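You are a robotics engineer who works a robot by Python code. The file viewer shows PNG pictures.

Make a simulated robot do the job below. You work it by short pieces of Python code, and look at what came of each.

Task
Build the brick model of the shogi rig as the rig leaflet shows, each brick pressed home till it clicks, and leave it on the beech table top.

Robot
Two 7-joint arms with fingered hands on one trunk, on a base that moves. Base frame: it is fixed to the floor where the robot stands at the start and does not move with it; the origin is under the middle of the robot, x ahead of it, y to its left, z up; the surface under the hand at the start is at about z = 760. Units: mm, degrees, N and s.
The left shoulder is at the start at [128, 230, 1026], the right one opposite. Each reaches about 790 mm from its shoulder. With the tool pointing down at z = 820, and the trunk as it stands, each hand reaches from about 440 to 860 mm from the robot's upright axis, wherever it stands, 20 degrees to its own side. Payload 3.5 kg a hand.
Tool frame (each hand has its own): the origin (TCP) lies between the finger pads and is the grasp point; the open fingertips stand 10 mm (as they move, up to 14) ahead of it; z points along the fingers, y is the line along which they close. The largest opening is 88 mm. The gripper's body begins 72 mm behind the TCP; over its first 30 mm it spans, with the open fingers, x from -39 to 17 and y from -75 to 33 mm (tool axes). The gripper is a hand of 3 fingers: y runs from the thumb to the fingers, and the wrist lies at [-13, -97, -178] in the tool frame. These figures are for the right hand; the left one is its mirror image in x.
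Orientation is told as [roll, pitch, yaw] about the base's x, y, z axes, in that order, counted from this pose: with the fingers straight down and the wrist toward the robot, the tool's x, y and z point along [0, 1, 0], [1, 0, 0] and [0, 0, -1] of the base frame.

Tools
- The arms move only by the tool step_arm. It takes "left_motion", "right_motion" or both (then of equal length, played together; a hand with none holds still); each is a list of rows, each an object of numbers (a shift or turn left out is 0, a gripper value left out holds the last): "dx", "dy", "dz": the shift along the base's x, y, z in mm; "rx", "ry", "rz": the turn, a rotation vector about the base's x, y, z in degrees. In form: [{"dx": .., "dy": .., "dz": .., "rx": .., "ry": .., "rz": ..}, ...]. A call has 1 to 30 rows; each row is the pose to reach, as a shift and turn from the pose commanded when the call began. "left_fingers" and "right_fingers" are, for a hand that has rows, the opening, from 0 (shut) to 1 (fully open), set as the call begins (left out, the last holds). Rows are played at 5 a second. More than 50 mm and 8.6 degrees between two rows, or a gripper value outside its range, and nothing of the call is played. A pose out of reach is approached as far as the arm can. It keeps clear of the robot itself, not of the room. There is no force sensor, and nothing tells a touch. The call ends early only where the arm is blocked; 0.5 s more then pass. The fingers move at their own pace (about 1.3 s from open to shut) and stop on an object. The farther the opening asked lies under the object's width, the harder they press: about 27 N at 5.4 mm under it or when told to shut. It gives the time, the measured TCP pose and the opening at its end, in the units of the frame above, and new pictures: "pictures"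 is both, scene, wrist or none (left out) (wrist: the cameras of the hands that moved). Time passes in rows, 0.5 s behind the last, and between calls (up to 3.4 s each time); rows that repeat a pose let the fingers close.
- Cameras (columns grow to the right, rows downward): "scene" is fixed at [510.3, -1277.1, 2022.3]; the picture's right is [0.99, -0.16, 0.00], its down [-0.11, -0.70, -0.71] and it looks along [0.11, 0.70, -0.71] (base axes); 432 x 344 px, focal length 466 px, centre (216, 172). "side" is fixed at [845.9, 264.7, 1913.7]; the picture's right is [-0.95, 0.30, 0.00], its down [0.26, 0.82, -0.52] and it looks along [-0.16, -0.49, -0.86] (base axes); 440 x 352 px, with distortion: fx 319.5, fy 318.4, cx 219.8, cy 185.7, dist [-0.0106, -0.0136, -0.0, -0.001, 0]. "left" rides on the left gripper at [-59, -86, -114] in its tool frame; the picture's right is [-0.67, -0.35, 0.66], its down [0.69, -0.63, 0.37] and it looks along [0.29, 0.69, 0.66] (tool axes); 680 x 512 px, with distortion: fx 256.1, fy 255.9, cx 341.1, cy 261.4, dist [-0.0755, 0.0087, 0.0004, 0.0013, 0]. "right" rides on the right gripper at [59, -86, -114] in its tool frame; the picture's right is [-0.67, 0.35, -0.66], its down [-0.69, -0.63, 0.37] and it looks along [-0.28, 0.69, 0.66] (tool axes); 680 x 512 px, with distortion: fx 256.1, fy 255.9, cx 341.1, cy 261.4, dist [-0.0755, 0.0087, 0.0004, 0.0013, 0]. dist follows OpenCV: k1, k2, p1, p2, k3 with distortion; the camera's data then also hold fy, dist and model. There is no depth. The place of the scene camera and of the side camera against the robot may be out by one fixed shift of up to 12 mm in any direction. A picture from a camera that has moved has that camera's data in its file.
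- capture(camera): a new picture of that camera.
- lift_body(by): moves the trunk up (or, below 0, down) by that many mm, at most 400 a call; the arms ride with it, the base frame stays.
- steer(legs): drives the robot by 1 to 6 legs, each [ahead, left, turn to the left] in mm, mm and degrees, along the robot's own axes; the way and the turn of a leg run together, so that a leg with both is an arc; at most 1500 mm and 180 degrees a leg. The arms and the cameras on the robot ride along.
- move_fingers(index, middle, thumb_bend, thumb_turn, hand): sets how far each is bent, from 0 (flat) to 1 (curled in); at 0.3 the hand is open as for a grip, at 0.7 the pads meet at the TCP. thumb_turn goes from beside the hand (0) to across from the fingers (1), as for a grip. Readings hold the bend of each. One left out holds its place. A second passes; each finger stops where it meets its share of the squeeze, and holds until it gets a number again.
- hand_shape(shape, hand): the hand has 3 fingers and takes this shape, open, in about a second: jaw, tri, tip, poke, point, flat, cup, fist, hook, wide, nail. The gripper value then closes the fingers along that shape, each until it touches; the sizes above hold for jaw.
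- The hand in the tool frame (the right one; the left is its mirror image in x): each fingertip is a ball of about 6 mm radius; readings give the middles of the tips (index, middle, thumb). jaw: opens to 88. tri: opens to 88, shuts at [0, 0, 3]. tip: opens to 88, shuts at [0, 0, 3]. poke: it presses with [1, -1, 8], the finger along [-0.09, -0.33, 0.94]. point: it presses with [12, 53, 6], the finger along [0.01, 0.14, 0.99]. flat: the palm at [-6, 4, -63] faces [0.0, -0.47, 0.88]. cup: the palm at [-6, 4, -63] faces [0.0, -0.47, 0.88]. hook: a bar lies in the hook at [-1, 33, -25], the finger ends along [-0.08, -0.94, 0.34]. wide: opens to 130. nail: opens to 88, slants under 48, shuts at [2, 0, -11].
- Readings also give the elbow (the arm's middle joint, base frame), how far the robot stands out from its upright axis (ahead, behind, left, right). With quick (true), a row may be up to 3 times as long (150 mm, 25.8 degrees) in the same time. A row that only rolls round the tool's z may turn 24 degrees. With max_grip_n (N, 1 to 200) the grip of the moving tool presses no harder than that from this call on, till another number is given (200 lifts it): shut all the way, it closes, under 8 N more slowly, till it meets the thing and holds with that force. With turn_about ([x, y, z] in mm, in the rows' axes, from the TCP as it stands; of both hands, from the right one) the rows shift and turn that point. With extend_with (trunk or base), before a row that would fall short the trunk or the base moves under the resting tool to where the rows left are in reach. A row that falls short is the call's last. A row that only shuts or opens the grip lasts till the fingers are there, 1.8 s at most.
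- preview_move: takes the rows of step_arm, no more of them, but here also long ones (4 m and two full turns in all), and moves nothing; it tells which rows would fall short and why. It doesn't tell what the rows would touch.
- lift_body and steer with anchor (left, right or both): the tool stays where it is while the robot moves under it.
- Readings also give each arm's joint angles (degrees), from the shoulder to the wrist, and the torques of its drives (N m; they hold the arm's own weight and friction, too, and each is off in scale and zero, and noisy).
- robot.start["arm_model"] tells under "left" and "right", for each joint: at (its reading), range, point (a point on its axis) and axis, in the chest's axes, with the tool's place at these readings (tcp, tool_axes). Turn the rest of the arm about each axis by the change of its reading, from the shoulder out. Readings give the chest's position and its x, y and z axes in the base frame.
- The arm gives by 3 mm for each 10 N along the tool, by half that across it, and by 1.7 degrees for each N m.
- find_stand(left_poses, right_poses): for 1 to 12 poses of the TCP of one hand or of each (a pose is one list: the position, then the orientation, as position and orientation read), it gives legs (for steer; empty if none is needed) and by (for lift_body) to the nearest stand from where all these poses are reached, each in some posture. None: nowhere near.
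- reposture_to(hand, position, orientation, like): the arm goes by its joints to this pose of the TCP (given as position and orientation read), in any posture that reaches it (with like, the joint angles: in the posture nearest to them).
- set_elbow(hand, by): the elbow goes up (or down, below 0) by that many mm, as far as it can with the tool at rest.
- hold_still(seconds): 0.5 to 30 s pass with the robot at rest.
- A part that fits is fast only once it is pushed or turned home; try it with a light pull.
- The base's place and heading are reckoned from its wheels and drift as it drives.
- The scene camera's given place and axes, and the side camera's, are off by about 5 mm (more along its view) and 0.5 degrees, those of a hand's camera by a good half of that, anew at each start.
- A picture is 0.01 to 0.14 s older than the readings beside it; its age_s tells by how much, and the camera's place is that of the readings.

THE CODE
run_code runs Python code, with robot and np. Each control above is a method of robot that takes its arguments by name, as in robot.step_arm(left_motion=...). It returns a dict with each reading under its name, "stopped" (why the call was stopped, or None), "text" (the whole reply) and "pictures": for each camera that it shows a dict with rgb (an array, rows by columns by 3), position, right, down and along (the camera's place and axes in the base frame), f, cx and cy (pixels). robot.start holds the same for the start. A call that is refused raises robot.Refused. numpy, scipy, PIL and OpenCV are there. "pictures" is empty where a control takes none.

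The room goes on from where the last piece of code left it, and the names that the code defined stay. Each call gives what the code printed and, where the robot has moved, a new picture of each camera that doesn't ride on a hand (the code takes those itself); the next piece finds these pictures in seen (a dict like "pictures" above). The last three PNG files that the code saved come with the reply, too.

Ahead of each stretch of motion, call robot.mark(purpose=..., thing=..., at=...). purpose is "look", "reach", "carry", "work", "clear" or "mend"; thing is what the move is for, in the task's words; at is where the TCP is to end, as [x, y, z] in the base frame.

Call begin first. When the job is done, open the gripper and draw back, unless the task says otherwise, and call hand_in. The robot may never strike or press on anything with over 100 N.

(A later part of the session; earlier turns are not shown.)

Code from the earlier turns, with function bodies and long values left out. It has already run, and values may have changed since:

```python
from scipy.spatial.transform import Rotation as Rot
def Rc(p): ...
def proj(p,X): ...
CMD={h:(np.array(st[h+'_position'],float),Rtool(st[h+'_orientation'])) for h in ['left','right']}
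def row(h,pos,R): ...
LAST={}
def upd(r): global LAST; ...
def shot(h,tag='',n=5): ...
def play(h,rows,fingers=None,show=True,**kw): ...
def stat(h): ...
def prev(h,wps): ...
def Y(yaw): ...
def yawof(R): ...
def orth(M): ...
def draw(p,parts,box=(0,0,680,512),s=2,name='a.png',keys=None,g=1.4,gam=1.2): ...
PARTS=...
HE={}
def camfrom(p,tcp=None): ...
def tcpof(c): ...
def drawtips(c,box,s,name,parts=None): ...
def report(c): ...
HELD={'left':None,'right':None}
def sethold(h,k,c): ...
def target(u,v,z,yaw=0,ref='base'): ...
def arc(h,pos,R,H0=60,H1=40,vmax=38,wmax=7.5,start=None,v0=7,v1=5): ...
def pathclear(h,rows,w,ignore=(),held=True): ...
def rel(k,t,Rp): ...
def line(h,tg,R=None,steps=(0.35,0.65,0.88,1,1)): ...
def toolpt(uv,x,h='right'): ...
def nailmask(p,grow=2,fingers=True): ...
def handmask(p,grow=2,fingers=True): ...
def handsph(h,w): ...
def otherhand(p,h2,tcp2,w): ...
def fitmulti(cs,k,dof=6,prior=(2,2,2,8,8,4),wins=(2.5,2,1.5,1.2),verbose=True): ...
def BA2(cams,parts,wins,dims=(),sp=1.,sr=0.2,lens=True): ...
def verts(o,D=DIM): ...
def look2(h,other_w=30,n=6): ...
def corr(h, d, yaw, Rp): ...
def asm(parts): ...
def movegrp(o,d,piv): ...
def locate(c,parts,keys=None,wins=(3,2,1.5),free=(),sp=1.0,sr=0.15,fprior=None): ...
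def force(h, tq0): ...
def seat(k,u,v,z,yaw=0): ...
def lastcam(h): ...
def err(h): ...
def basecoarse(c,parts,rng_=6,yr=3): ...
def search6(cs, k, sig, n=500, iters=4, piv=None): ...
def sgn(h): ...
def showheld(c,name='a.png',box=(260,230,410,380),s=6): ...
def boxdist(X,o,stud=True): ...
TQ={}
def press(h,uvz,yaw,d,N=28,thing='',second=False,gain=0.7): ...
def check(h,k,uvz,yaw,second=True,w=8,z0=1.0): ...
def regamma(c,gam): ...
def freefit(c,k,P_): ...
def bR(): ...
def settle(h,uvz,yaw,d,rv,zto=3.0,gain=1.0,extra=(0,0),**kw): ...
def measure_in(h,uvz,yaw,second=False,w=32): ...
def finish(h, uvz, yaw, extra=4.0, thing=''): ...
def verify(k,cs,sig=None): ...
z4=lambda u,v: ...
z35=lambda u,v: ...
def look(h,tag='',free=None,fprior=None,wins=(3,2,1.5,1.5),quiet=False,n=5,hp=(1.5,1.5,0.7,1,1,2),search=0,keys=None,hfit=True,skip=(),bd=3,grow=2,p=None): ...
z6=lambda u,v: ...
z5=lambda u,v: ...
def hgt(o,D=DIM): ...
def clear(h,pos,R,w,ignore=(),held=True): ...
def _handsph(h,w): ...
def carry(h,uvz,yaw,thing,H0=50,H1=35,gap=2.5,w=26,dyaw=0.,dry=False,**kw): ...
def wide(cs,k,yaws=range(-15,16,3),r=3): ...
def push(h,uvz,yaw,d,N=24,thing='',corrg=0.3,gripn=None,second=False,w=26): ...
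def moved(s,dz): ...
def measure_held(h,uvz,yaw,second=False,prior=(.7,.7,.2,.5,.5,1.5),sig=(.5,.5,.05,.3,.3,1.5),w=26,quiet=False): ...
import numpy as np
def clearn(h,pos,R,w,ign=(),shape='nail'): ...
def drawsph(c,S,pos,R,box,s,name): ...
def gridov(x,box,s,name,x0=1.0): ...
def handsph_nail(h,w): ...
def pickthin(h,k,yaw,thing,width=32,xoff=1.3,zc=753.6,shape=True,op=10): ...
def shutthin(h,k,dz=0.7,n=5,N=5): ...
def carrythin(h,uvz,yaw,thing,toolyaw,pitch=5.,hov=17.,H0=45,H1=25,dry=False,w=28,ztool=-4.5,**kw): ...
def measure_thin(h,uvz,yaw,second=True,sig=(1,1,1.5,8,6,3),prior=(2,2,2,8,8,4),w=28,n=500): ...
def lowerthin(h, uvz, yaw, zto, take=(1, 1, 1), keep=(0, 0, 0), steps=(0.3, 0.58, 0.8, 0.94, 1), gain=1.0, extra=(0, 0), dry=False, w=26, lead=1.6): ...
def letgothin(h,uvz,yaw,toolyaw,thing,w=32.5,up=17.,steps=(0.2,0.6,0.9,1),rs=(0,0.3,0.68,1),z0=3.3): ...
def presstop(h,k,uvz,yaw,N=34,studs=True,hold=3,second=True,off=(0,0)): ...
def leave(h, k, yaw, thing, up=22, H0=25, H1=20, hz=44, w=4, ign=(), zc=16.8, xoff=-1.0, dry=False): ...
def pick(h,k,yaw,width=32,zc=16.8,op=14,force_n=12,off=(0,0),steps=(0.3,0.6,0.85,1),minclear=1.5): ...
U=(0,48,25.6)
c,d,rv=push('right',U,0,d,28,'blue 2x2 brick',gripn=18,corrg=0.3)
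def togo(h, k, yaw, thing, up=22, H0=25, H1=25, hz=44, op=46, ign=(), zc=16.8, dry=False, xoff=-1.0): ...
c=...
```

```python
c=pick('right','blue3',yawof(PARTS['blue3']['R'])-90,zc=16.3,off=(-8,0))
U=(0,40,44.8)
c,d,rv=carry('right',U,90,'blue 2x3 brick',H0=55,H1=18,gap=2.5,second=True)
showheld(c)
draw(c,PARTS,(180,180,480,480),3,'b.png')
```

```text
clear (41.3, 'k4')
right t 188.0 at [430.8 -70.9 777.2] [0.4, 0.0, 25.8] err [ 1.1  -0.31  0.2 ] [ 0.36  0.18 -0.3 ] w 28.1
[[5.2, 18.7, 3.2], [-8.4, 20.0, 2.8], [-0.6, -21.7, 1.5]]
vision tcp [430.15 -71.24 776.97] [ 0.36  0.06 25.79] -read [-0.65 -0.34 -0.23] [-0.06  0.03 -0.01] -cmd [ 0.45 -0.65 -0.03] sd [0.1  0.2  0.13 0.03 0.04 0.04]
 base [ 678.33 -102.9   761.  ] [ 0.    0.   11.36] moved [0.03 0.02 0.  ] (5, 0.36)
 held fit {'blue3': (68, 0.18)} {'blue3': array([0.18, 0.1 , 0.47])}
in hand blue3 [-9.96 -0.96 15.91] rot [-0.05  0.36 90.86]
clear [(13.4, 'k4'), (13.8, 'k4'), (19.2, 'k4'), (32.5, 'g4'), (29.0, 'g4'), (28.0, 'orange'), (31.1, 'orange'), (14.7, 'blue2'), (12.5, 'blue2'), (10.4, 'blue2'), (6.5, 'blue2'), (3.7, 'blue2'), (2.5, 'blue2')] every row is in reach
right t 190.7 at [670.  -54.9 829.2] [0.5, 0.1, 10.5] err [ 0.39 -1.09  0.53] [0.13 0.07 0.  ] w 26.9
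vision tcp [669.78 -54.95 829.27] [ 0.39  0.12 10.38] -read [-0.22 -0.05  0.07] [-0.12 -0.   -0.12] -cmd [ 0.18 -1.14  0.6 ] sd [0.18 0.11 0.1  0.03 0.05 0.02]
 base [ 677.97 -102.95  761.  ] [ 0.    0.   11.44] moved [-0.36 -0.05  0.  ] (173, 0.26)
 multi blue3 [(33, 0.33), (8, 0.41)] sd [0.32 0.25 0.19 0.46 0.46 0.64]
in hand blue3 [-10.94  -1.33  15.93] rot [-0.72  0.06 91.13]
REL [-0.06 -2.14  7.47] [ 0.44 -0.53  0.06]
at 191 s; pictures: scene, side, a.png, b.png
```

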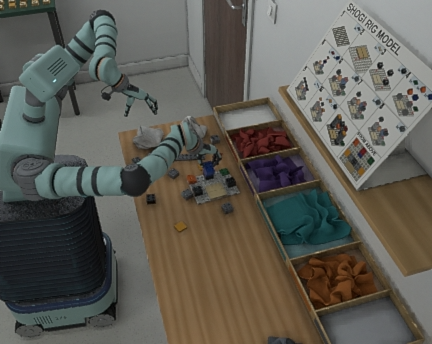

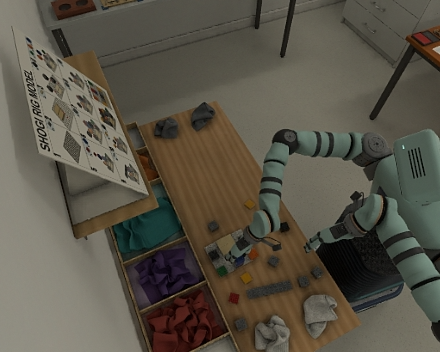

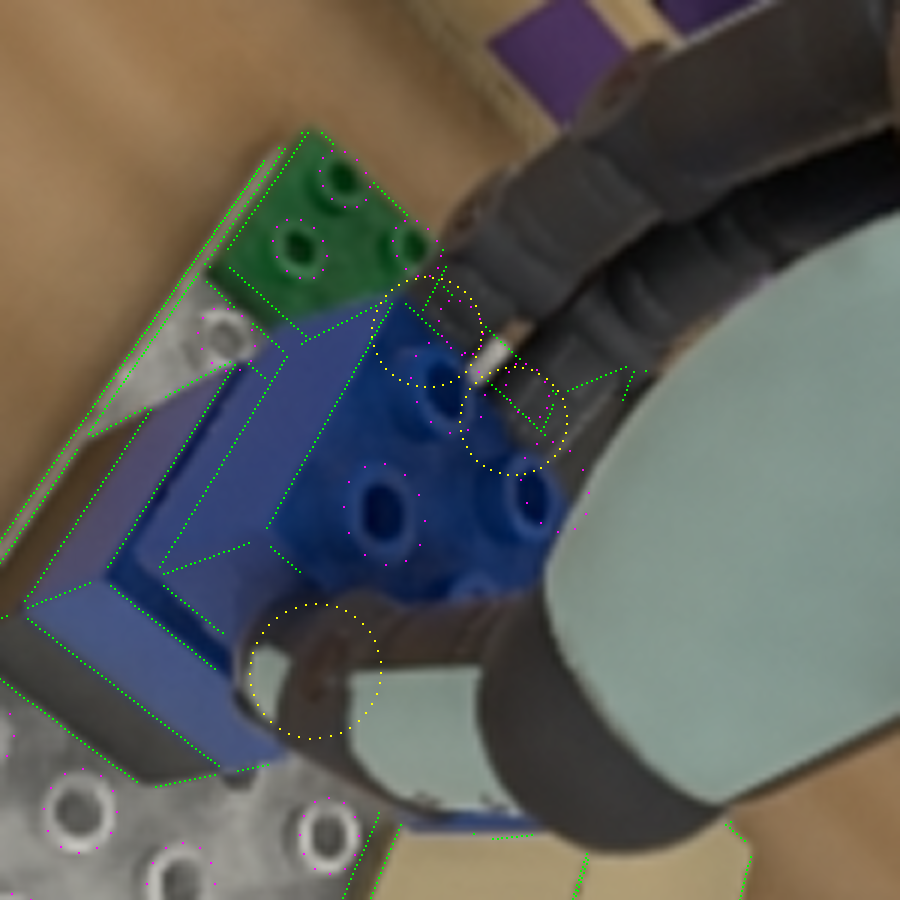

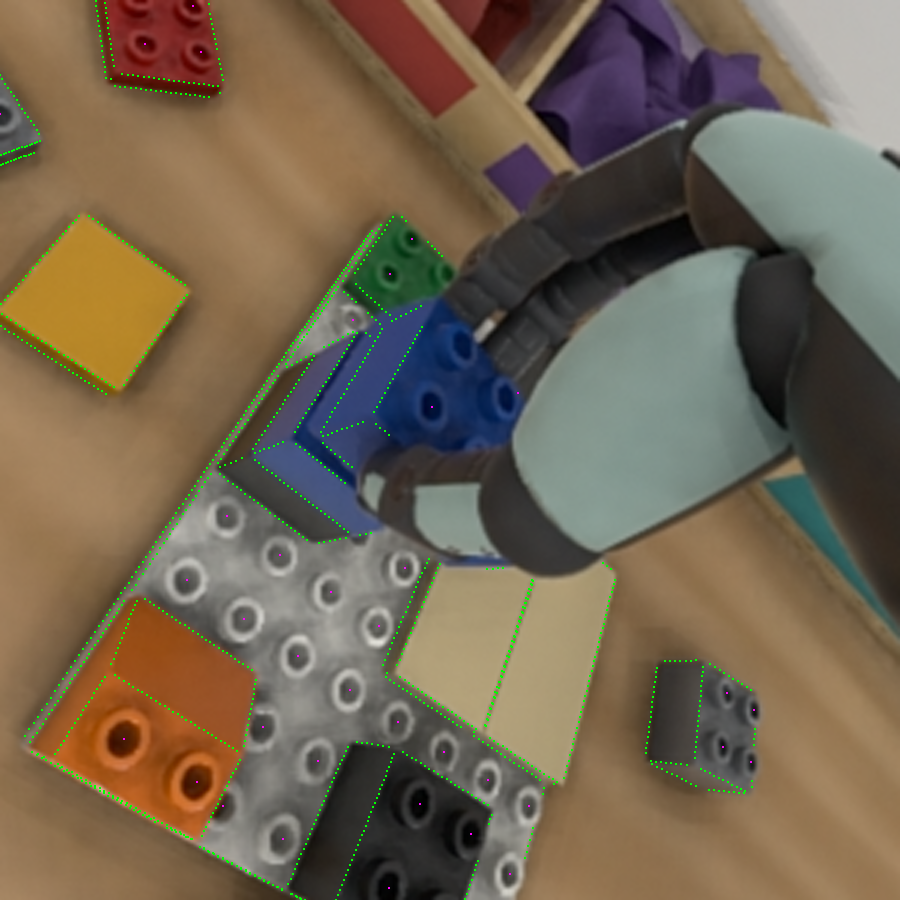

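```python
cs=[c,c['second']];k='blue3'
search6(cs,k,(1,1.5,1.5,7,7,2),n=900,iters=5);fitmulti(cs,k,prior=(2,2,2,6,6,3));sethold('right',k,c)
tt,Rp=target(*U,90);o=PARTS[k];d,_=rel(k,tt,bR());rv=bR().T@Rot.from_matrix(o['R']@Rp.T).as_rotvec(degrees=True);print(d,rv)
showheld(c);print(LAST['right_fingertips'])
q=c['second'];uv=proj(q,tt[None])[0];draw(q,PARTS,(int(uv[0]-30),int(uv[1]-35),int(uv[0]+30),int(uv[1]+25)),14,'b.png')
```

```text
multi blue3 [(64, 0.24), (19, 0.24)] sd [0.5  0.22 0.73 0.53 0.88 0.44]
in hand blue3 [-6.91 -2.27 18.48] rot [ 1.28 -9.63 89.93]
[-0.94  1.92  4.95] [10.03  1.3  -1.03]
[[5.2, 18.7, 3.2], [-9.3, 18.2, 3.2], [-0.6, -21.7, 1.5]]
at 191 s; pictures: a.png, b.png
```

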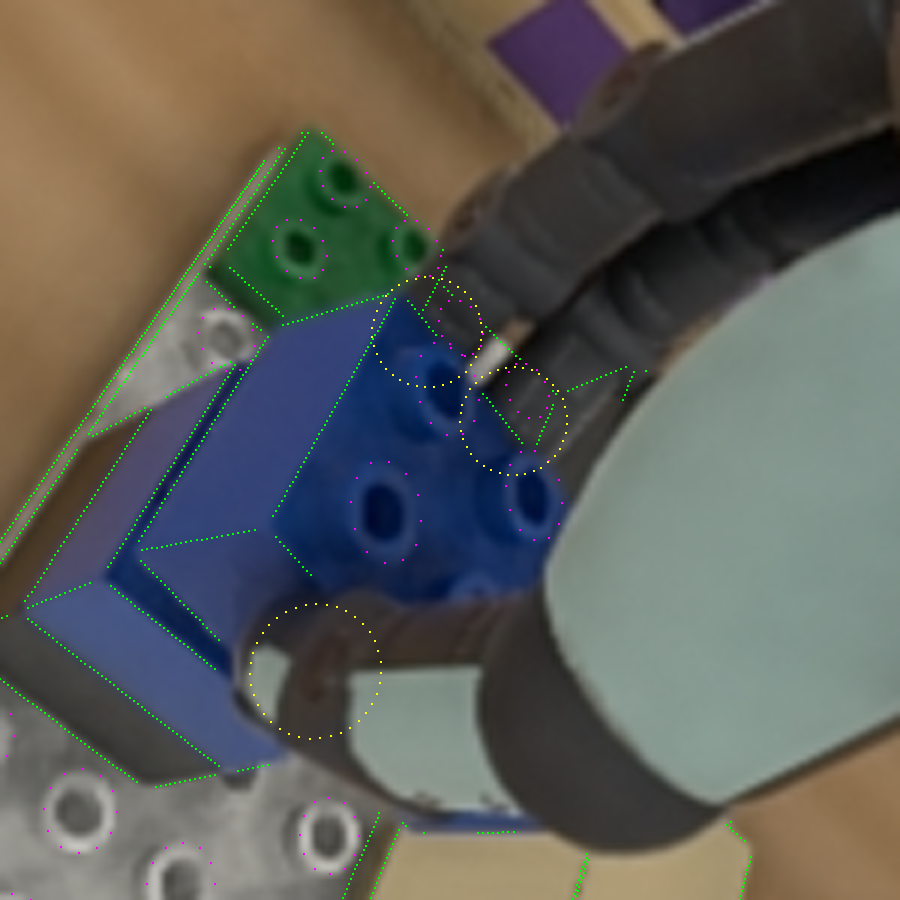

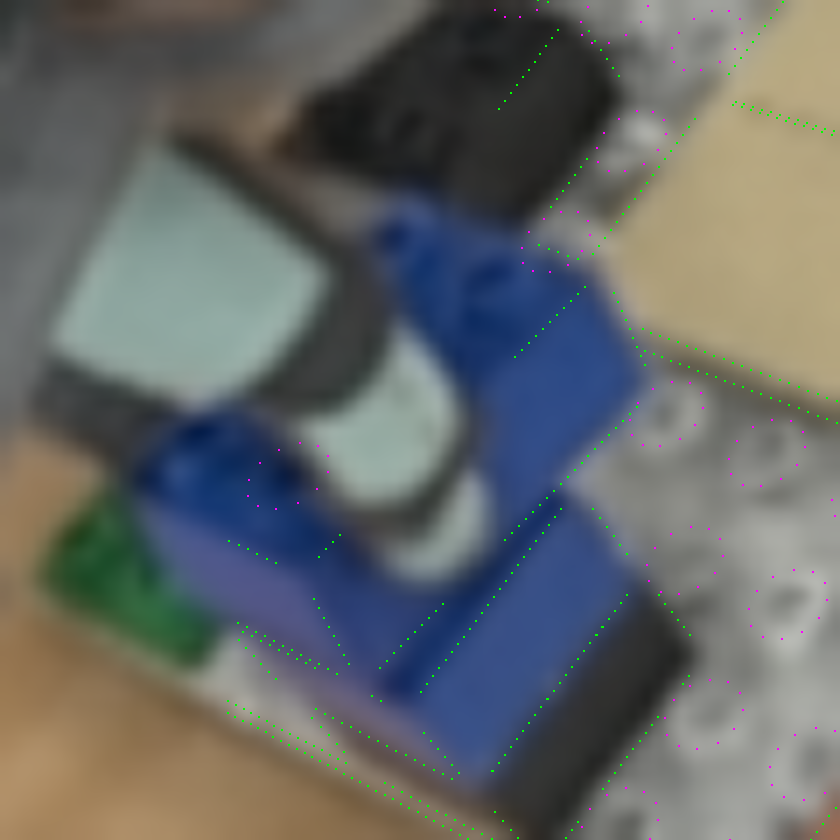

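```python
def level(h,uvz,yaw,zto,gain=0.6,steps=(0.35,0.75,1),take=(1,1,1),extra=(0,0),pivloc=(0,0,0),**kw):
    k=HELD[h][0];o=PARTS[k];tt,Rp=target(*uvz,yaw);B=bR();p_,R=CMD[h];pos,Rv=tcpof(lastcam(h))
    rv=B.T@Rot.from_matrix(o['R']@Rp.T).as_rotvec(degrees=True);q=-(B@(rv*np.array(take)))
    Q=Rot.from_rotvec(q,degrees=True).as_matrix();pl_=np.array(pivloc,float)
    now=o['t']+o['R']@pl_;want=tt+Rp@pl_+[0,0,zto]+B@[extra[0],extra[1],0]
    sh=want+Q@(pos-now)-pos;sh[:2]*=gain
    rows=[(p_+sh*s,Rot.from_rotvec(q*s,degrees=True).as_matrix()@R) for s in steps]
    print('turn',q,'shift',sh,prev(h,rows));play(h,rows,**kw)
def measure_free(h,uvz,yaw,sig=(.7,.7,.8,3,3,1.5),prior=(1,1,.6,4,4,2),second=True,w=26,n=500):
    k=HELD[h][0];c=look(h,k+' hover',hfit=False);cs=[c]
    if second: cs.append(look2(h,w))
    search6(cs,k,sig,n=n,iters=4);fitmulti(cs,k,prior=prior,wins=(2,1.5,1.2));sethold(h,k,c)
    tt,Rp=target(*uvz,yaw);o=PARTS[k];d,_=rel(k,tt,bR());rv=bR().T@Rot.from_matrix(o['R']@Rp.T).as_rotvec(degrees=True)
    print('REL',d,rv);c['second']=cs[-1];return c,d,rv
level('right',U,90,5.8,gain=0.7,take=(1,0,0.6),extra=(-0.3,0),max_grip_n=17)
c,d,rv=measure_free('right',U,90)
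showheld(c);print(LAST['right_fingertips'])
```

```text
turn [-9.83 -1.99  0.62] shift [ 0.2   0.92 -0.61] every row is in reach
right t 191.6 at [670.7 -52.4 828.7] [-9.6, -0.1, 10.9] err [0.89 0.49 0.63] [ 0.07 -0.03 -0.22] w 24.8
vision tcp [669.64 -53.17 828.22] [-9.7  -0.08 10.98] -read [-1.06 -0.77 -0.48] [-0.1   0.    0.08] -cmd [-0.17 -0.28  0.15] sd [0.15 0.1  0.09 0.03 0.05 0.02]
 base [ 678.08 -103.07  761.  ] [ 0.    0.   11.42] moved [ 0.11 -0.12  0.  ] (190, 0.34)
 multi blue3 [(78, 0.18), (27, 0.23)] sd [0.3  0.23 0.4  0.44 0.69 0.35]
in hand blue3 [-6.65 -2.05 19.24] rot [  1.08 -10.63  88.18]
REL [-0.48  0.8   4.57] [ 0.95  0.68 -2.23]
[[5.2, 18.7, 3.2], [-9.3, 18.2, 3.2], [0.5, -21.2, 2.3]]
at 192 s; pictures: scene, side, a.png
```

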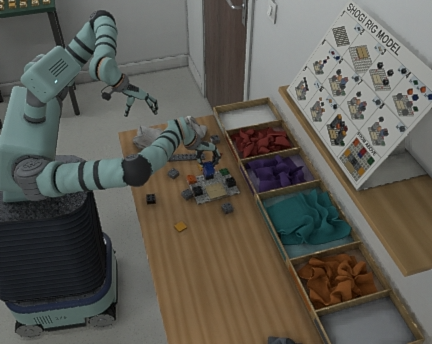

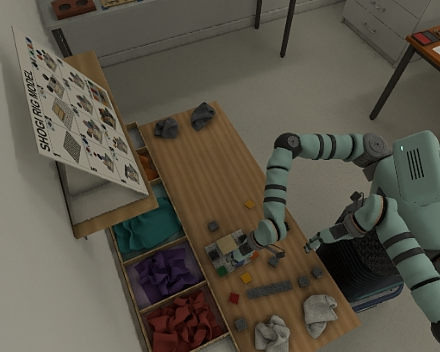

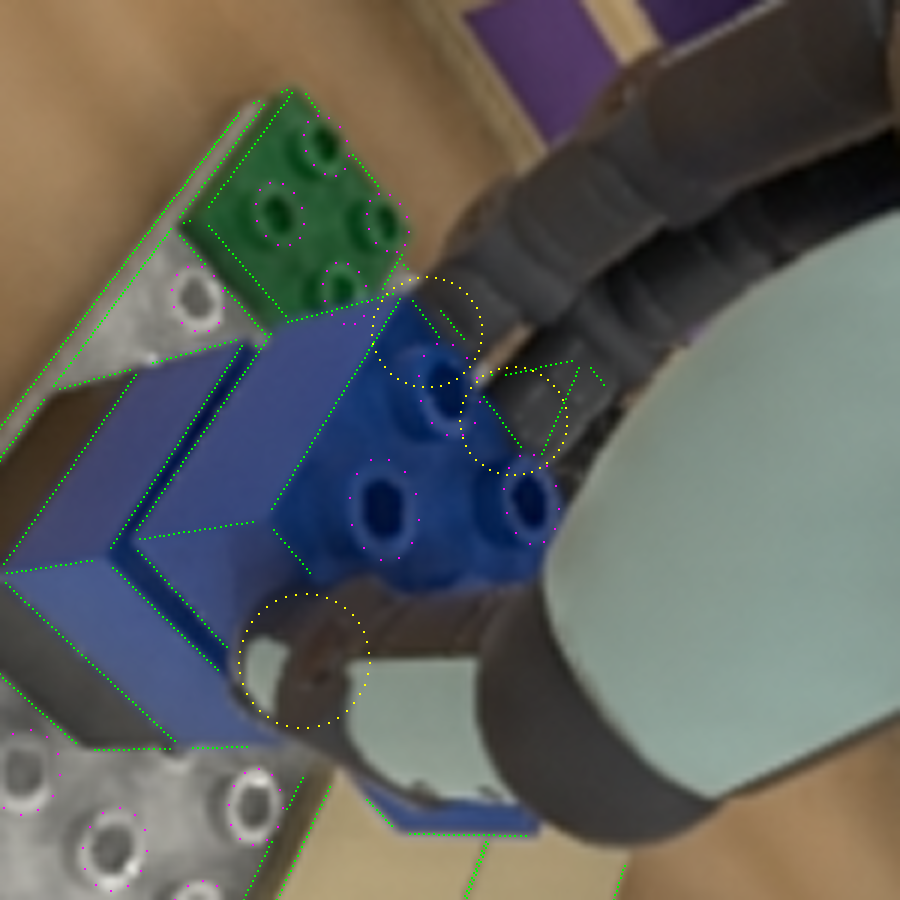

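```python
TQ['right']=np.array(LAST['right_joint torques'])
level('right',U,90,2.4,gain=0.6,take=(0.5,0,0.85),pivloc=(8,0,0),steps=(0.3,0.6,0.85,1))
print(force('right',TQ['right']))
c,d,rv=measure_free('right',U,90,sig=(.5,.5,.6,2,2,1.5))
showheld(c);print(LAST['right_fingertips'])
```

```text
turn [-0.46 -0.09  1.89] shift [ 0.13 -0.33 -2.32] every row is in reach
right t 192.8 at [669.4 -53.  825.6] [-10.2, -0.1, 13.0] err [-0.54  0.23 -0.15] [-0.05 -0.06 -0.01] w 24.7
[-0.85 -0.72  3.3 ]
vision tcp [669.04 -53.51 826.23] [-10.37  -0.25  12.93] -read [-0.36 -0.51  0.63] [-0.13 -0.19 -0.07] -cmd [-0.9  -0.28  0.48] sd [0.14 0.09 0.1  0.03 0.05 0.02]
 base [ 677.29 -103.31  761.  ] [ 0.    0.   11.55] moved [-0.78 -0.24  0.  ] (203, 0.35)
 multi blue3 [(76, 0.19), (24, 0.18)] sd [0.32 0.22 0.4  0.47 0.76 0.37]
in hand blue3 [-7.24 -2.07 18.86] rot [ 1.03 -9.87 88.4 ]
REL [ 0.14 -0.12  3.17] [-0.49  0.49 -0.2 ]
[[5.2, 18.7, 3.2], [-9.3, 18.2, 3.2], [0.1, -21.5, 1.9]]
at 193 s; pictures: scene, side, a.png
```

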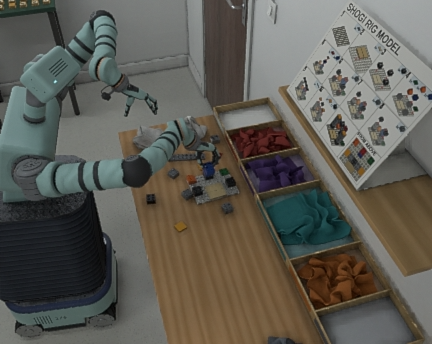

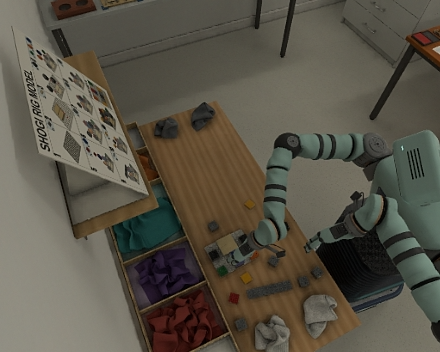

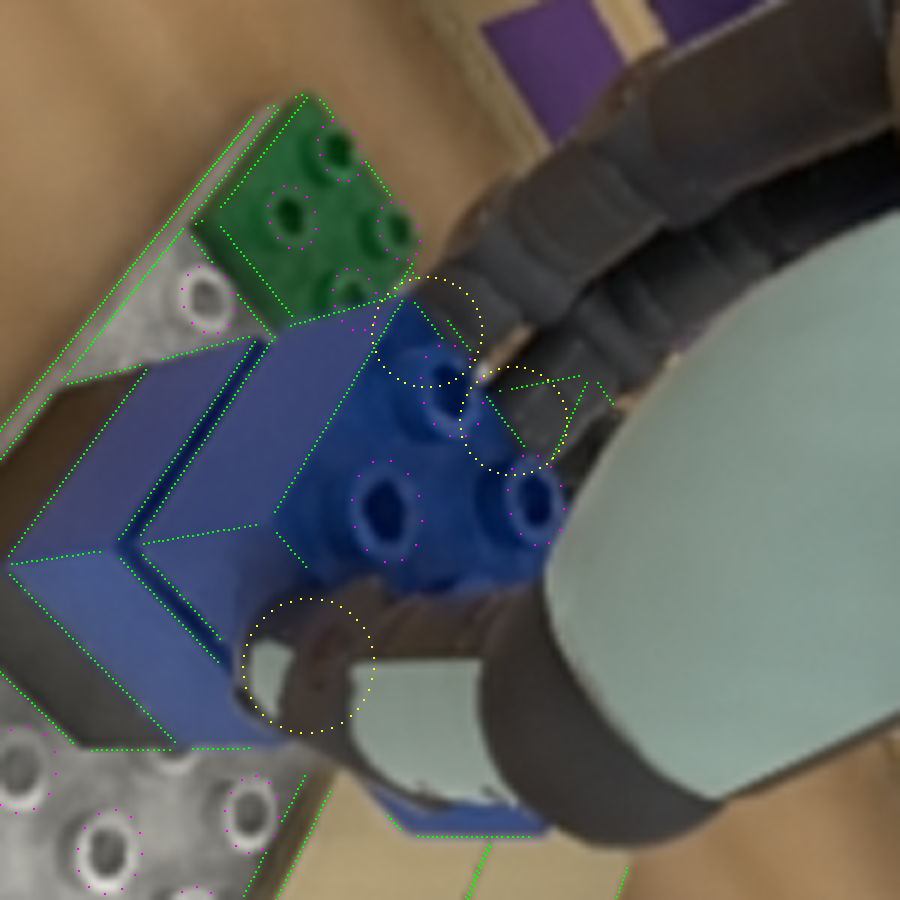

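```python
c,d,rv=push('right',U,90,d,29,'blue 2x3 brick',gripn=18,corrg=0.,second=True)
showheld(c)
```

```text
F [ 2.64  2.15 25.8 ] [[5.4, 17.2, 3.4], [-9.8, 17.8, 2.6], [0.1, -21.5, 1.9]]
vision tcp [668.9  -53.29 820.83] [-10.37  -0.63  12.8 ] -read [ 0.1  -0.89 -0.27] [-0.04 -0.14  0.  ] -cmd [-1.04 -0.06  8.54] sd [0.13 0.09 0.09 0.03 0.05 0.02]
 base [ 677.29 -103.33  761.  ] [ 0.    0.   11.55] moved [-0.   -0.02  0.  ] (200, 0.37)
 multi blue3 [(60, 0.22), (20, 0.17)] sd [0.45 0.33 0.53 0.62 0.82 0.45]
in hand blue3 [-7.42 -2.49 16.57] rot [  1.31 -10.68  88.96]
 multi blue3 [(62, 0.27), (19, 0.16)] sd [0.05 0.05 0.38 0.4  0.74 0.1 ]
REL free [-0.3   0.38  0.03] [0.22 0.55 0.24]  centred [ 0.   -0.   -0.19] [0.32 0.08 0.  ]
at 194 s; pictures: scene, side, a.png
```

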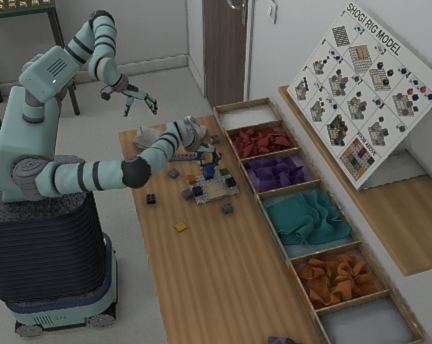

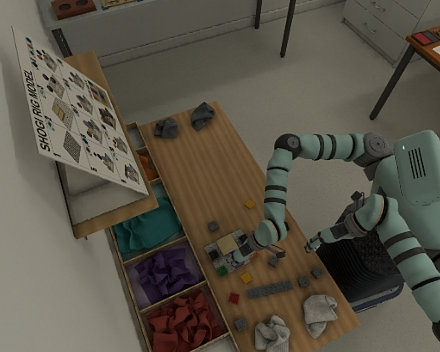

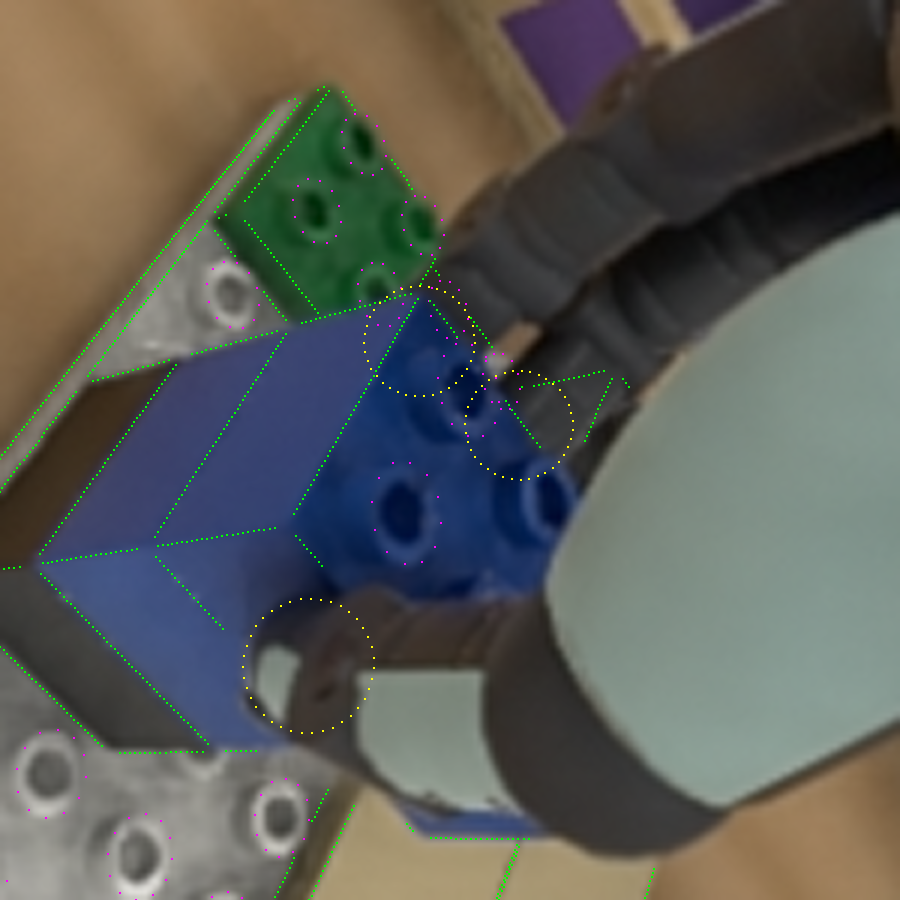

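```python
finish('right',U,90,extra=2.5)
keep={k:dict(v) for k,v in PARTS.items()}
o=PARTS['g3'];print(o['t'],yawof(o['R']))
for withg1 in (0,1):
    if withg1: seat('g1',-64,-16,25.6)
    for xo in (-1,-3,-4):
        Rg=Y(yawof(o['R'])+90);g=o['t']-Rg@[xo,0,0]+[0,0,16.3]
        print(withg1,xo,[clear('right',g+[0,0,dz],Rg,w,('g3',),False) for w,dz in((44,0),(26,0),(44,15),(44,30))])
PARTS.update(keep)
print(LAST['left_joint angles'],LAST['right_joint angles'])
print({k:robot.start['arm_model']['left'][k] for k in robot.start['arm_model']['left']} if isinstance(robot.start['arm_model']['left'],dict) else robot.start['arm_model']['left'])
```

```text
F [-0.03 -0.18  6.88]
[ 580.72 -135.57  761.  ] 28.34371401584046
0 -1 [(7.0, 'base'), (7.2, 'k1'), (8.9, 'k1'), (13.7, 'k1')]
0 -3 [(8.9, 'base'), (9.2, 'k1'), (10.8, 'k1'), (15.2, 'k1')]
0 -4 [(9.8, 'base'), (10.2, 'k1'), (11.8, 'k1'), (16.0, 'k1')]
1 -1 [(7.0, 'base'), (7.2, 'g1'), (8.8, 'g1'), (8.8, 'g1')]
1 -3 [(8.9, 'base'), (9.2, 'g1'), (10.7, 'g1'), (10.7, 'g1')]
1 -4 [(9.8, 'base'), (10.2, 'k1'), (11.7, 'g1'), (11.7, 'g1')]
[142.9, 57.3, -80.6, 121.8, 126.0, -106.7, 129.8] [114.5, 42.7, -93.0, 86.0, 84.0, -74.6, 84.1]
{'at': [142.86, 57.29, -80.58, 121.64, 125.91, -106.64, 129.69], 'range': [[-66.0, 170.0], [-23.0, 147.0], [-147.0, 147.0], [2.0, 144.0], [-164.0, 164.0], [-164.0, 164.0], [-172.0, 172.0]], 'point': [[36.2, 173.8, 0.2], [48.1, 230.7, 34.4], [89.6, 270.0, 104.3], [193.7, 335.9, 277.8], [206.4, 242.0, 292.9], [201.2, 48.7, 273.0], [246.9, 48.6, 242.4]], 'axis': [[0.0008, -0.9556, -0.2948], [-0.7992, -0.1778, 0.5742], [-0.4593, -0.4356, -0.7742], [0.8519, 0.031, -0.5228], [0.0267, 0.9944, 0.1023], [-0.7862, 0.5525, -0.2769], [-0.8314, 0.0008, 0.5557]], 'slides': [False, False, False, False, False, False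, False], 'tcp': [351.3, 35.8, 137.1], 'tool_axes': [[0.0, 1.0, -0.0015], [0.9441, 0.0005, 0.3295], [0.3295, -0.0014, -0.9441]]}
at 195 s; pictures: scene, side
```

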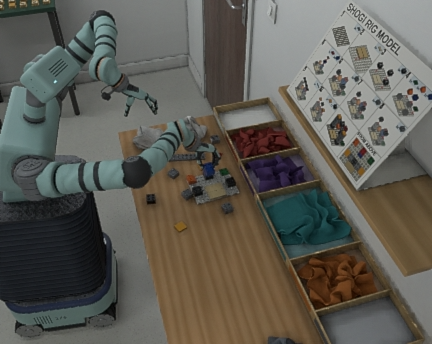

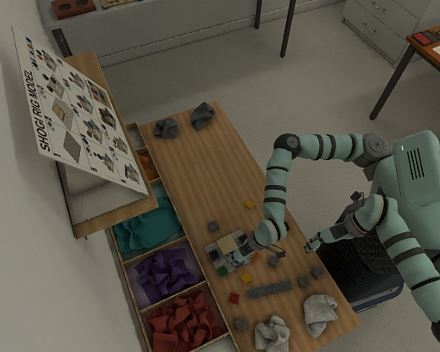

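```python
def play2(rowsL,rowsR,fl=None,fr=None,dry=False,**kw):
    n=max(len(rowsL),len(rowsR));rowsL=rowsL+[rowsL[-1]]*(n-len(rowsL));rowsR=rowsR+[rowsR[-1]]*(n-len(rowsR))
    a=dict(left_motion=[row('left',p,R) for p,R in rowsL],right_motion=[row('right',p,R) for p,R in rowsR])
    # least distance between the two hands
    ds=[]
    for (pl_,Rl),(pr_,Rr) in zip(rowsL,rowsR):
        A=np.vstack([handsph('left',50),[13,-97,-178,45],[8,-50,-130,40]]);B=np.vstack([handsph('right',50),[-13,-97,-178,45],[-8,-50,-130,40]])
        XA=pl_+A[:,:3]@Rl.T;XB=pr_+B[:,:3]@Rr.T;ds.append(int((np.linalg.norm(XA[:,None]-XB[None],axis=2)-A[:,3:]-B[:,3]).min()))
    print('hands apart',ds);t=robot.preview_move(**a)['text'];print(t,n)
    if dry: return
    if 'every row' not in t or min(ds)<15: raise RuntimeError('path')
    if fl is not None: a['left_fingers']=float(fl)
    if fr is not None: a['right_fingers']=float(fr)
    r=upd(robot.step_arm(**a,**kw));CMD['left']=(rowsL[-1][0].copy(),rowsL[-1][1].copy());CMD['right']=(rowsR[-1][0].copy(),rowsR[-1][1].copy())
    if r.get('stopped') or 'short' in r['text']: print(r['text']);raise RuntimeError('stopped')
    stat('left');stat('right')
def virtcam(h,pos,R):
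    q=dict(lastcam(h));t,M=HE[h];A=(R@M.T).T
    q.update(position=pos+R@t,right=A[0],down=A[1],along=A[2]);return q
WR=(np.array([690.,-285,850]),Y(35))
q=virtcam('right',*WR);print(q['position'],proj(q,np.array([target(0,48,70)[0],target(-64,-16,40)[0],PARTS['g2']['t']])))
p_,R=CMD['right'];st0=(p_+[0,0,24],R)
rowsR=[(p_,R),(p_+[0,0,2],R),(p_+[0,0,11],R),st0]+arc('right',*WR,8,5,start=st0,v0=14,wmax=8.2)
print(pathclear('right',rowsR[3:],46,('blue3',)))
o=PARTS['red'];yr=yawof(o['R']);print(o['t'],yr)
gL=o['t']+[0,0,50];rowsL=[CMD['left']]*3+arc('left',gL,Y(yr),0,25,wmax=8.2,vmax=42)
print(pathclear('left',rowsL,88));
for a,b in rowsL: print(a)
play2(rowsL,rowsR,dry=True)
```

```text
[ 585.88 -285.79  967.7 ] [[198.69  46.27]
 [130.77 134.06]
 [263.36 262.27]]
[(26.1, 'blue2'), (29.3, 'blue2'), (31.8, 'blue2'), (46.4, 'blue2'), (55.7, 'k1'), (62.9, 'g2'), (58.9, 'g2'), (58.7, 'g2'), (58.8, 'g2'), (60.5, 'g2'), (61.2, 'g2')]
[719.87  57.16 761.  ] -31.317520504858887
[(226.7, 'g6'), (226.7, 'g6'), (226.7, 'g6'), (222.1, 'g6'), (212.1, 'g6'), (197.1, 'g6'), (167.1, 'blue3'), (136.9, 'blue3'), (111.4, 'blue3'), (89.9, 'blue3'), (73.9, 'blue3'), (72.2, 'wall'), (46.2, 'wall'), (27.0, 'wall'), (14.5, 'wall'), (9.6, 'wall')]
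[ 450.4   33.3 1021.1]
[ 450.4   33.3 1021.1]
[ 450.4   33.3 1021.1]
[ 457.21   33.9  1016.4 ]
[ 471.75   35.19 1006.3 ]
[493.99  37.16 990.74]
[523.61  39.78 969.81]
[555.2   42.58 947.18]
[586.63  45.36 924.33]
[617.83  48.13 901.17]
[648.49  50.84 877.76]
[674.65  53.16 856.94]
[694.92  54.95 839.75]
[709.25  56.22 826.22]
[717.56  56.96 816.44]
[719.87  57.16 811.  ]
hands apart [72, 71, 69, 61, 63, 56, 75, 116, 159, 189, 221, 250, 266, 273, 274, 275]
every row is in reach
left fingertips at the last pose, as now bent (base frame): [[759.0, 29.0, 810.0], [767.0, 41.0, 809.0], [677.0, 85.0, 811.0]]
right fingertips at the last pose, as now bent (base frame): [[702.0, -271.0, 847.0], [710.0, -283.0, 847.0], [673.0, -297.0, 848.0]] 16
at 195 s; pictures: scene, side
```

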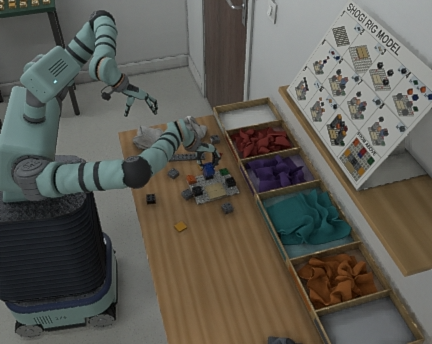

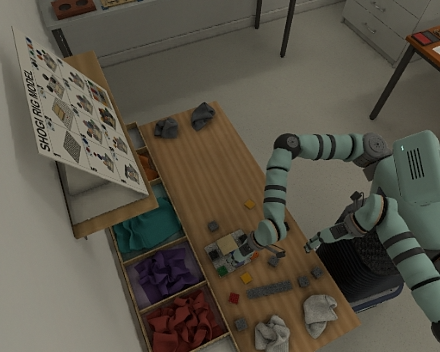

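```python
gL=o['t']+[0,0,54];rowsL=[CMD['left']]*3+arc('left',gL,Y(yr),0,25,wmax=8.2,vmax=42)
robot.mark(purpose='reach',thing='red plate',at=[float(o['t'][0]),float(o['t'][1]),755.3])
play2(rowsL,rowsR,fr=46/88)
cR=look('right','waiting');draw(cR,PARTS,(60,0,380,320),3,'b.png')
pL=shot('left','over red');q=camfrom(pL);q['mask']=handmask(q);drawtips(q,(100,60,580,500),2,'a.png')
```

```text
hands apart [72, 71, 69, 61, 63, 57, 75, 116, 160, 189, 222, 251, 266, 273, 274, 275]
every row is in reach
left fingertips at the last pose, as now bent (base frame): [[759.0, 29.0, 814.0], [767.0, 41.0, 813.0], [677.0, 85.0, 815.0]]
right fingertips at the last pose, as now bent (base frame): [[702.0, -271.0, 847.0], [710.0, -283.0, 847.0], [673.0, -297.0, 848.0]] 16
left t 200.8 at [721.8  58.6 812.4] [-0.2, -0.1, -31.1] err [ 1.93  1.44 -2.6 ] [-0.22  0.02  0.22] w 87.5
right t 200.8 at [ 690.9 -284.9  850. ] [-0.1, -0.1, 34.7] err [0.9 0.1 0. ] [-0.02 -0.14 -0.3 ] w 44.7
vision tcp [ 691.2  -284.77  850.14] [-0.09 -0.15 34.8 ] -read [0.3  0.13 0.14] [ 0.04 -0.04  0.1 ] -cmd [1.2  0.23 0.14] sd [0.23 0.13 0.18 0.03 0.05 0.03]
 base [ 677.38 -103.04  761.  ] [ 0.    0.   11.66] moved [0.1  0.29 0.  ] (239, 0.34)
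at 201 s; pictures: scene, side, b.png, a.png
```

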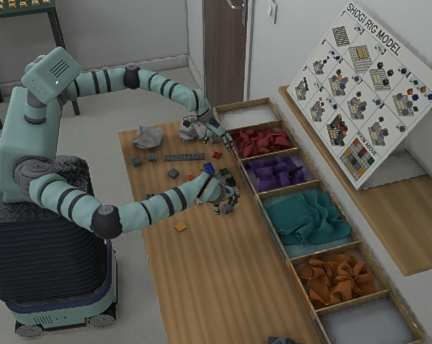

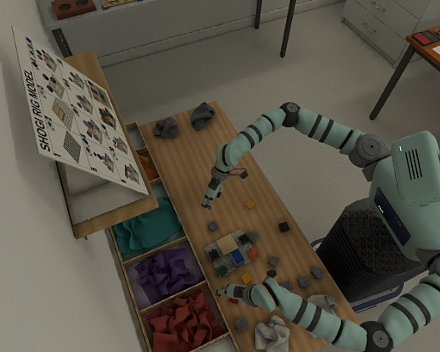

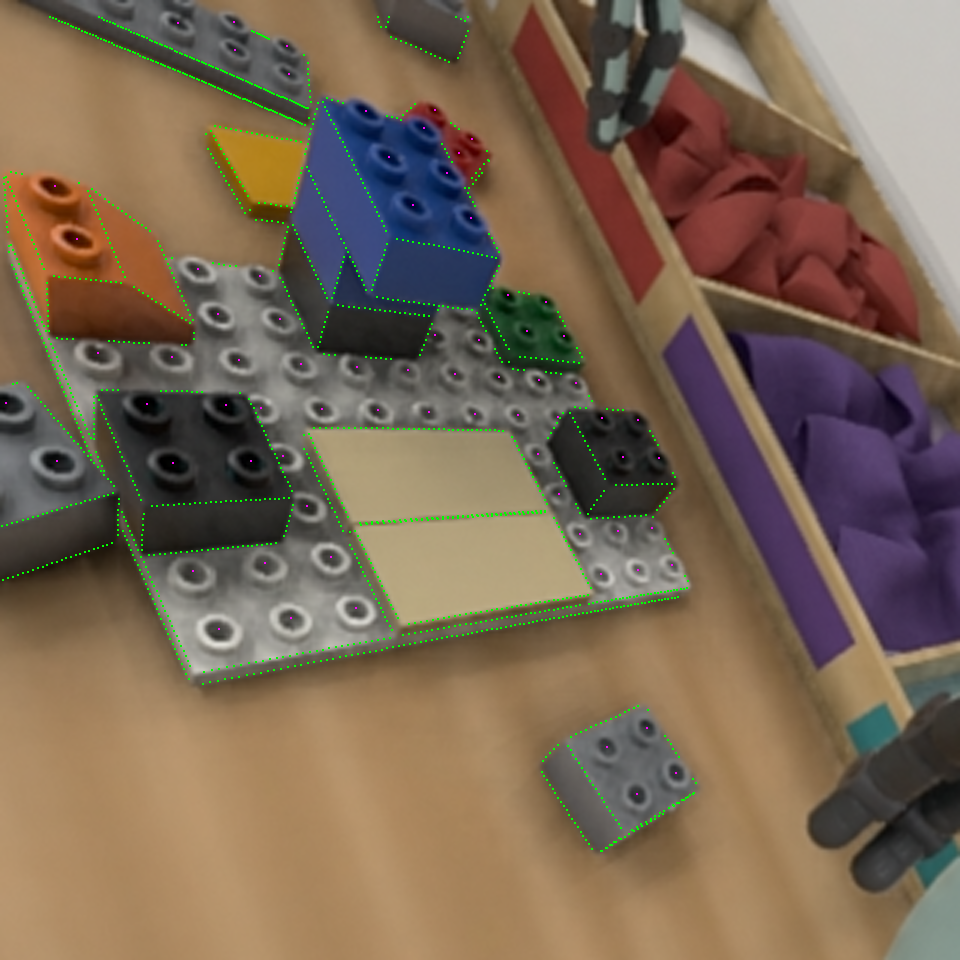

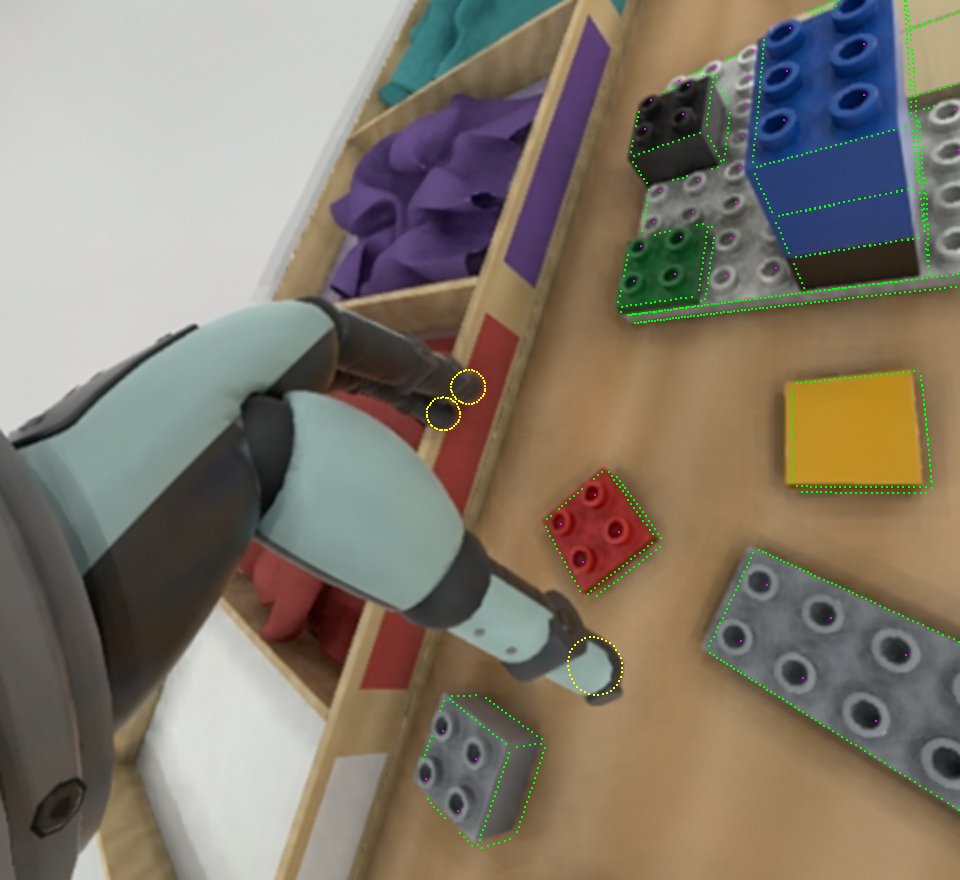

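```python
q=camfrom(pL);q['mask']=handmask(q);q['hmask']=handmask(q,fingers=False);q['cmd']=CMD['left']
ks=[k for k in PARTS]
for it in range(2):
    q=locate(q,PARTS,ks,(6,5,4,3,2,1.5),sp=5.,sr=1.)
report(q);print(q['fit'])
drawtips(q,(100,60,580,500),2,'a.png')
HE0={k:(v[0].copy(),v[1].copy()) for k,v in HE.items()}
pos,R=q['tcp'];print(R.T@(q['position']-pos), HE['left'][0])
print(Rot.from_matrix((Rc(q)@R)@HE['left'][1].T).as_rotvec(degrees=True))
```

```text
vision tcp [719.4   58.86 812.83] [ -0.04  -0.35 -31.07] -read [-2.4   0.26  0.43] [ 0.01 -0.29  0.03] -cmd [-0.47  1.69 -2.17] sd [0.11 0.08 0.08 0.03 0.04 0.02]
{'base': (296, 0.95), 'tanA': (46, 0.27), 'tanB': (44, 0.33), 'yelB': (136, 0.27), 'red': (96, 0.28), 'green': (73, 0.45), 'beam': (198, 0.56), 'g1': (109, 0.48), 'g2': (53, 0.53), 'k1': (91, 0.52), 'k2': (74, 0.53), 'k3': (76, 0.23), 'blue2': (72, 0.31), 'blue3': (156, 0.57), 'orange': (88, 0.59)}
[ -56.44  -83.98 -111.81] [ -55.08  -81.34 -111.88]
[-0.1   0.28 -0.02]
at 201 s; pictures: a.png
```

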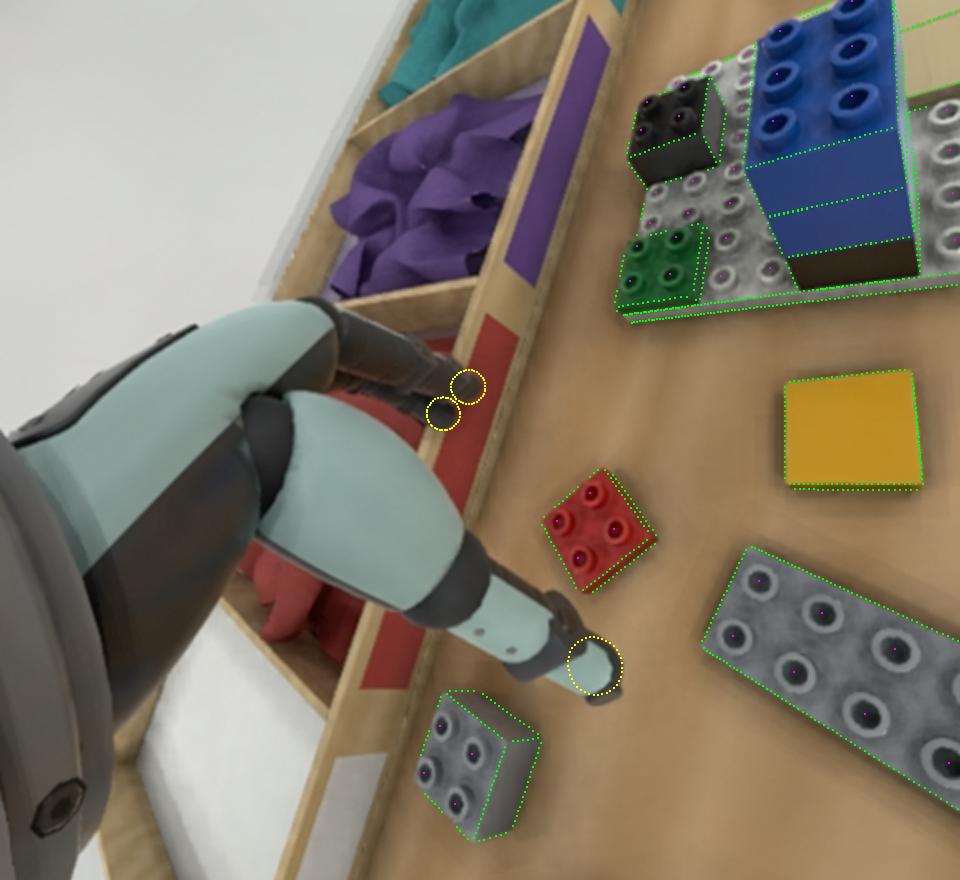

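```python
tn=R.T@(q['position']-pos);Mn=Rc(q)@R
dq=Rot.from_matrix(Mn@HE0['left'][1].T).as_rotvec()
HE['left']=(0.65*tn+0.35*HE0['left'][0],Rot.from_rotvec(dq*0.65).as_matrix()@HE0['left'][1])
c=look('left','over red',free={'red':3},p=pL);print(PARTS['red']['t'],yawof(PARTS['red']['R']),c['fit'].get('red'))
c=pickthin('left','red',yawof(PARTS['red']['R']),'red plate',zc=754.2,xoff=0.8)
drawtips(c,(272,230,422,380),6,'a.png')
```

```text
vision tcp [720.98  58.6  812.83] [ -0.17  -0.12 -31.08] -read [-0.82 -0.    0.43] [ 0.01 -0.04  0.02] -cmd [ 1.11  1.44 -2.17] sd [0.12 0.08 0.09 0.03 0.04 0.02]
 base [ 677.5  -103.49  761.  ] [ 0.    0.   11.64] moved [ 0.11 -0.45  0.  ] (296, 0.58)
[719.83  56.98 761.  ] -31.410378900912015 (98, 0.3)
clear (0.3, 'beam')
Traceback (most recent call last):
  File "code136", line 5, in <module>
    c=pickthin('left','red',yawof(PARTS['red']['R']),'red plate',zc=754.2,xoff=0.8)
  File "code105", line 7, in pickthin
    if cl_[0]<0.5: raise RuntimeError('close')
                   ^^^^^^^^^^^^^^^^^^^^^^^^^^^
RuntimeError: close
at 202 s; pictures: scene, side
```

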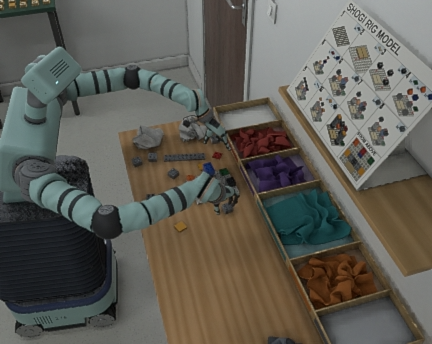

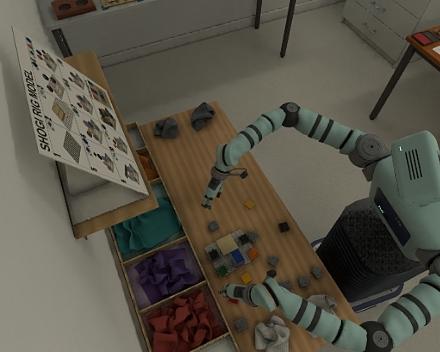

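```python
def exact(h,pos,R,w,k):
    o=PARTS[k];S=handsph(h,w);X=pos+S[:,:3]@R.T;d=(boxdist(X,o,False)-S[:,3]).min()
    x=(X-o['t'])@o['R'];H=19.2 if o['kind']=='B' else 6.4;ds=[]
    for i in range(o['nx']):
        for j in range(o['ny']):
            c_=np.array([(i-(o['nx']-1)/2)*16,(j-(o['ny']-1)/2)*16]);r=np.maximum(np.linalg.norm(x[:,:2]-c_,axis=1)-4.9,0);z=np.maximum(x[:,2]-H-4.4,0)
            ds.append((np.hypot(r,z)-S[:,3]).min())
    return round(d,1),round(min(ds),1)
o=PARTS['red'];Rg=Y(yawof(o['R']));g=o['t'].copy();g[2]=755.3
print(exact('left',g,Rg,42,'beam'),clear('left',g,Rg,42,('red','beam'),False),LAST['left_shape'])
def pickthin(h,k,yaw,thing,width=32,xoff=1.3,zc=753.6,shape=True,op=10,ign=()):
    o=PARTS[k];Rg=Y(yaw);g=o['t']-Rg@[xoff*sgn(h),-0.5,0];g[2]=zc
    c0=lastcam(h);e=tcpof(c0)[0]-CMD[h][0]
    robot.mark(purpose='reach',thing=thing,at=[float(g[0]),float(g[1]),755.3])
    if shape and LAST[h+'_shape']!='nail': upd(robot.hand_shape(shape='nail',hand=h))
    cl_=clear(h,g+[0,0,2],Rg,width+op,(k,)+ign,False);print('clear',cl_)
    if cl_[0]<0.5: raise RuntimeError('close')
    TQ[h]=np.array(LAST[h+'_joint torques'])
    tg=g-np.r_[e[:2]*0.5,0]
    play(h,line(h,tg,Rg,steps=(0.12,0.33,0.58,0.8,0.94,1)),fingers=(width+op)/88,max_grip_n=200)
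    print('F',force(h,TQ[h]),LAST[h+'_fingertips'])
    c=look(h,'nail at '+k,free={k:3},grow=4);print('part in tool',tcpof(c)[1].T@(PARTS[k]['t']-tcpof(c)[0]))
    return c
if min(exact('left',g,Rg,42,'beam'))>1.5:
    c=pickthin('left','red',yawof(PARTS['red']['R']),'red plate',zc=754.2,xoff=0.8,op=9,ign=('beam',))
    drawtips(c,(272,230,422,380),6,'a.png')
```

```text
(np.float64(2.6), np.float64(4.5)) (11.8, 'wall') nail
clear (11.3, 'wall')
left t 203.6 at [719.5  56.1 755.1] [-0.2, -0.1, -31.5] err [-0.62 -0.58  0.9 ] [-0.22  0.02 -0.09] w 41.6
F [-0.05 -0.08  6.88] [[-1.2, 26.5, -10.6], [7.5, -3.0, -40.3], [-0.3, -26.0, -10.8]]
vision tcp [718.8   56.12 755.44] [ -0.23  -0.21 -31.47] -read [-0.7   0.02  0.34] [-0.08 -0.08  0.03] -cmd [-1.32 -0.56  1.24] sd [0.08 0.08 0.07 0.03 0.04 0.03]
 base [ 677.58 -103.33  761.  ] [ 0.    0.   11.59] moved [0.08 0.16 0.  ] (295, 0.71)
part in tool [ 1.53  0.41 -5.57]
at 204 s; pictures: scene, side, a.png
```

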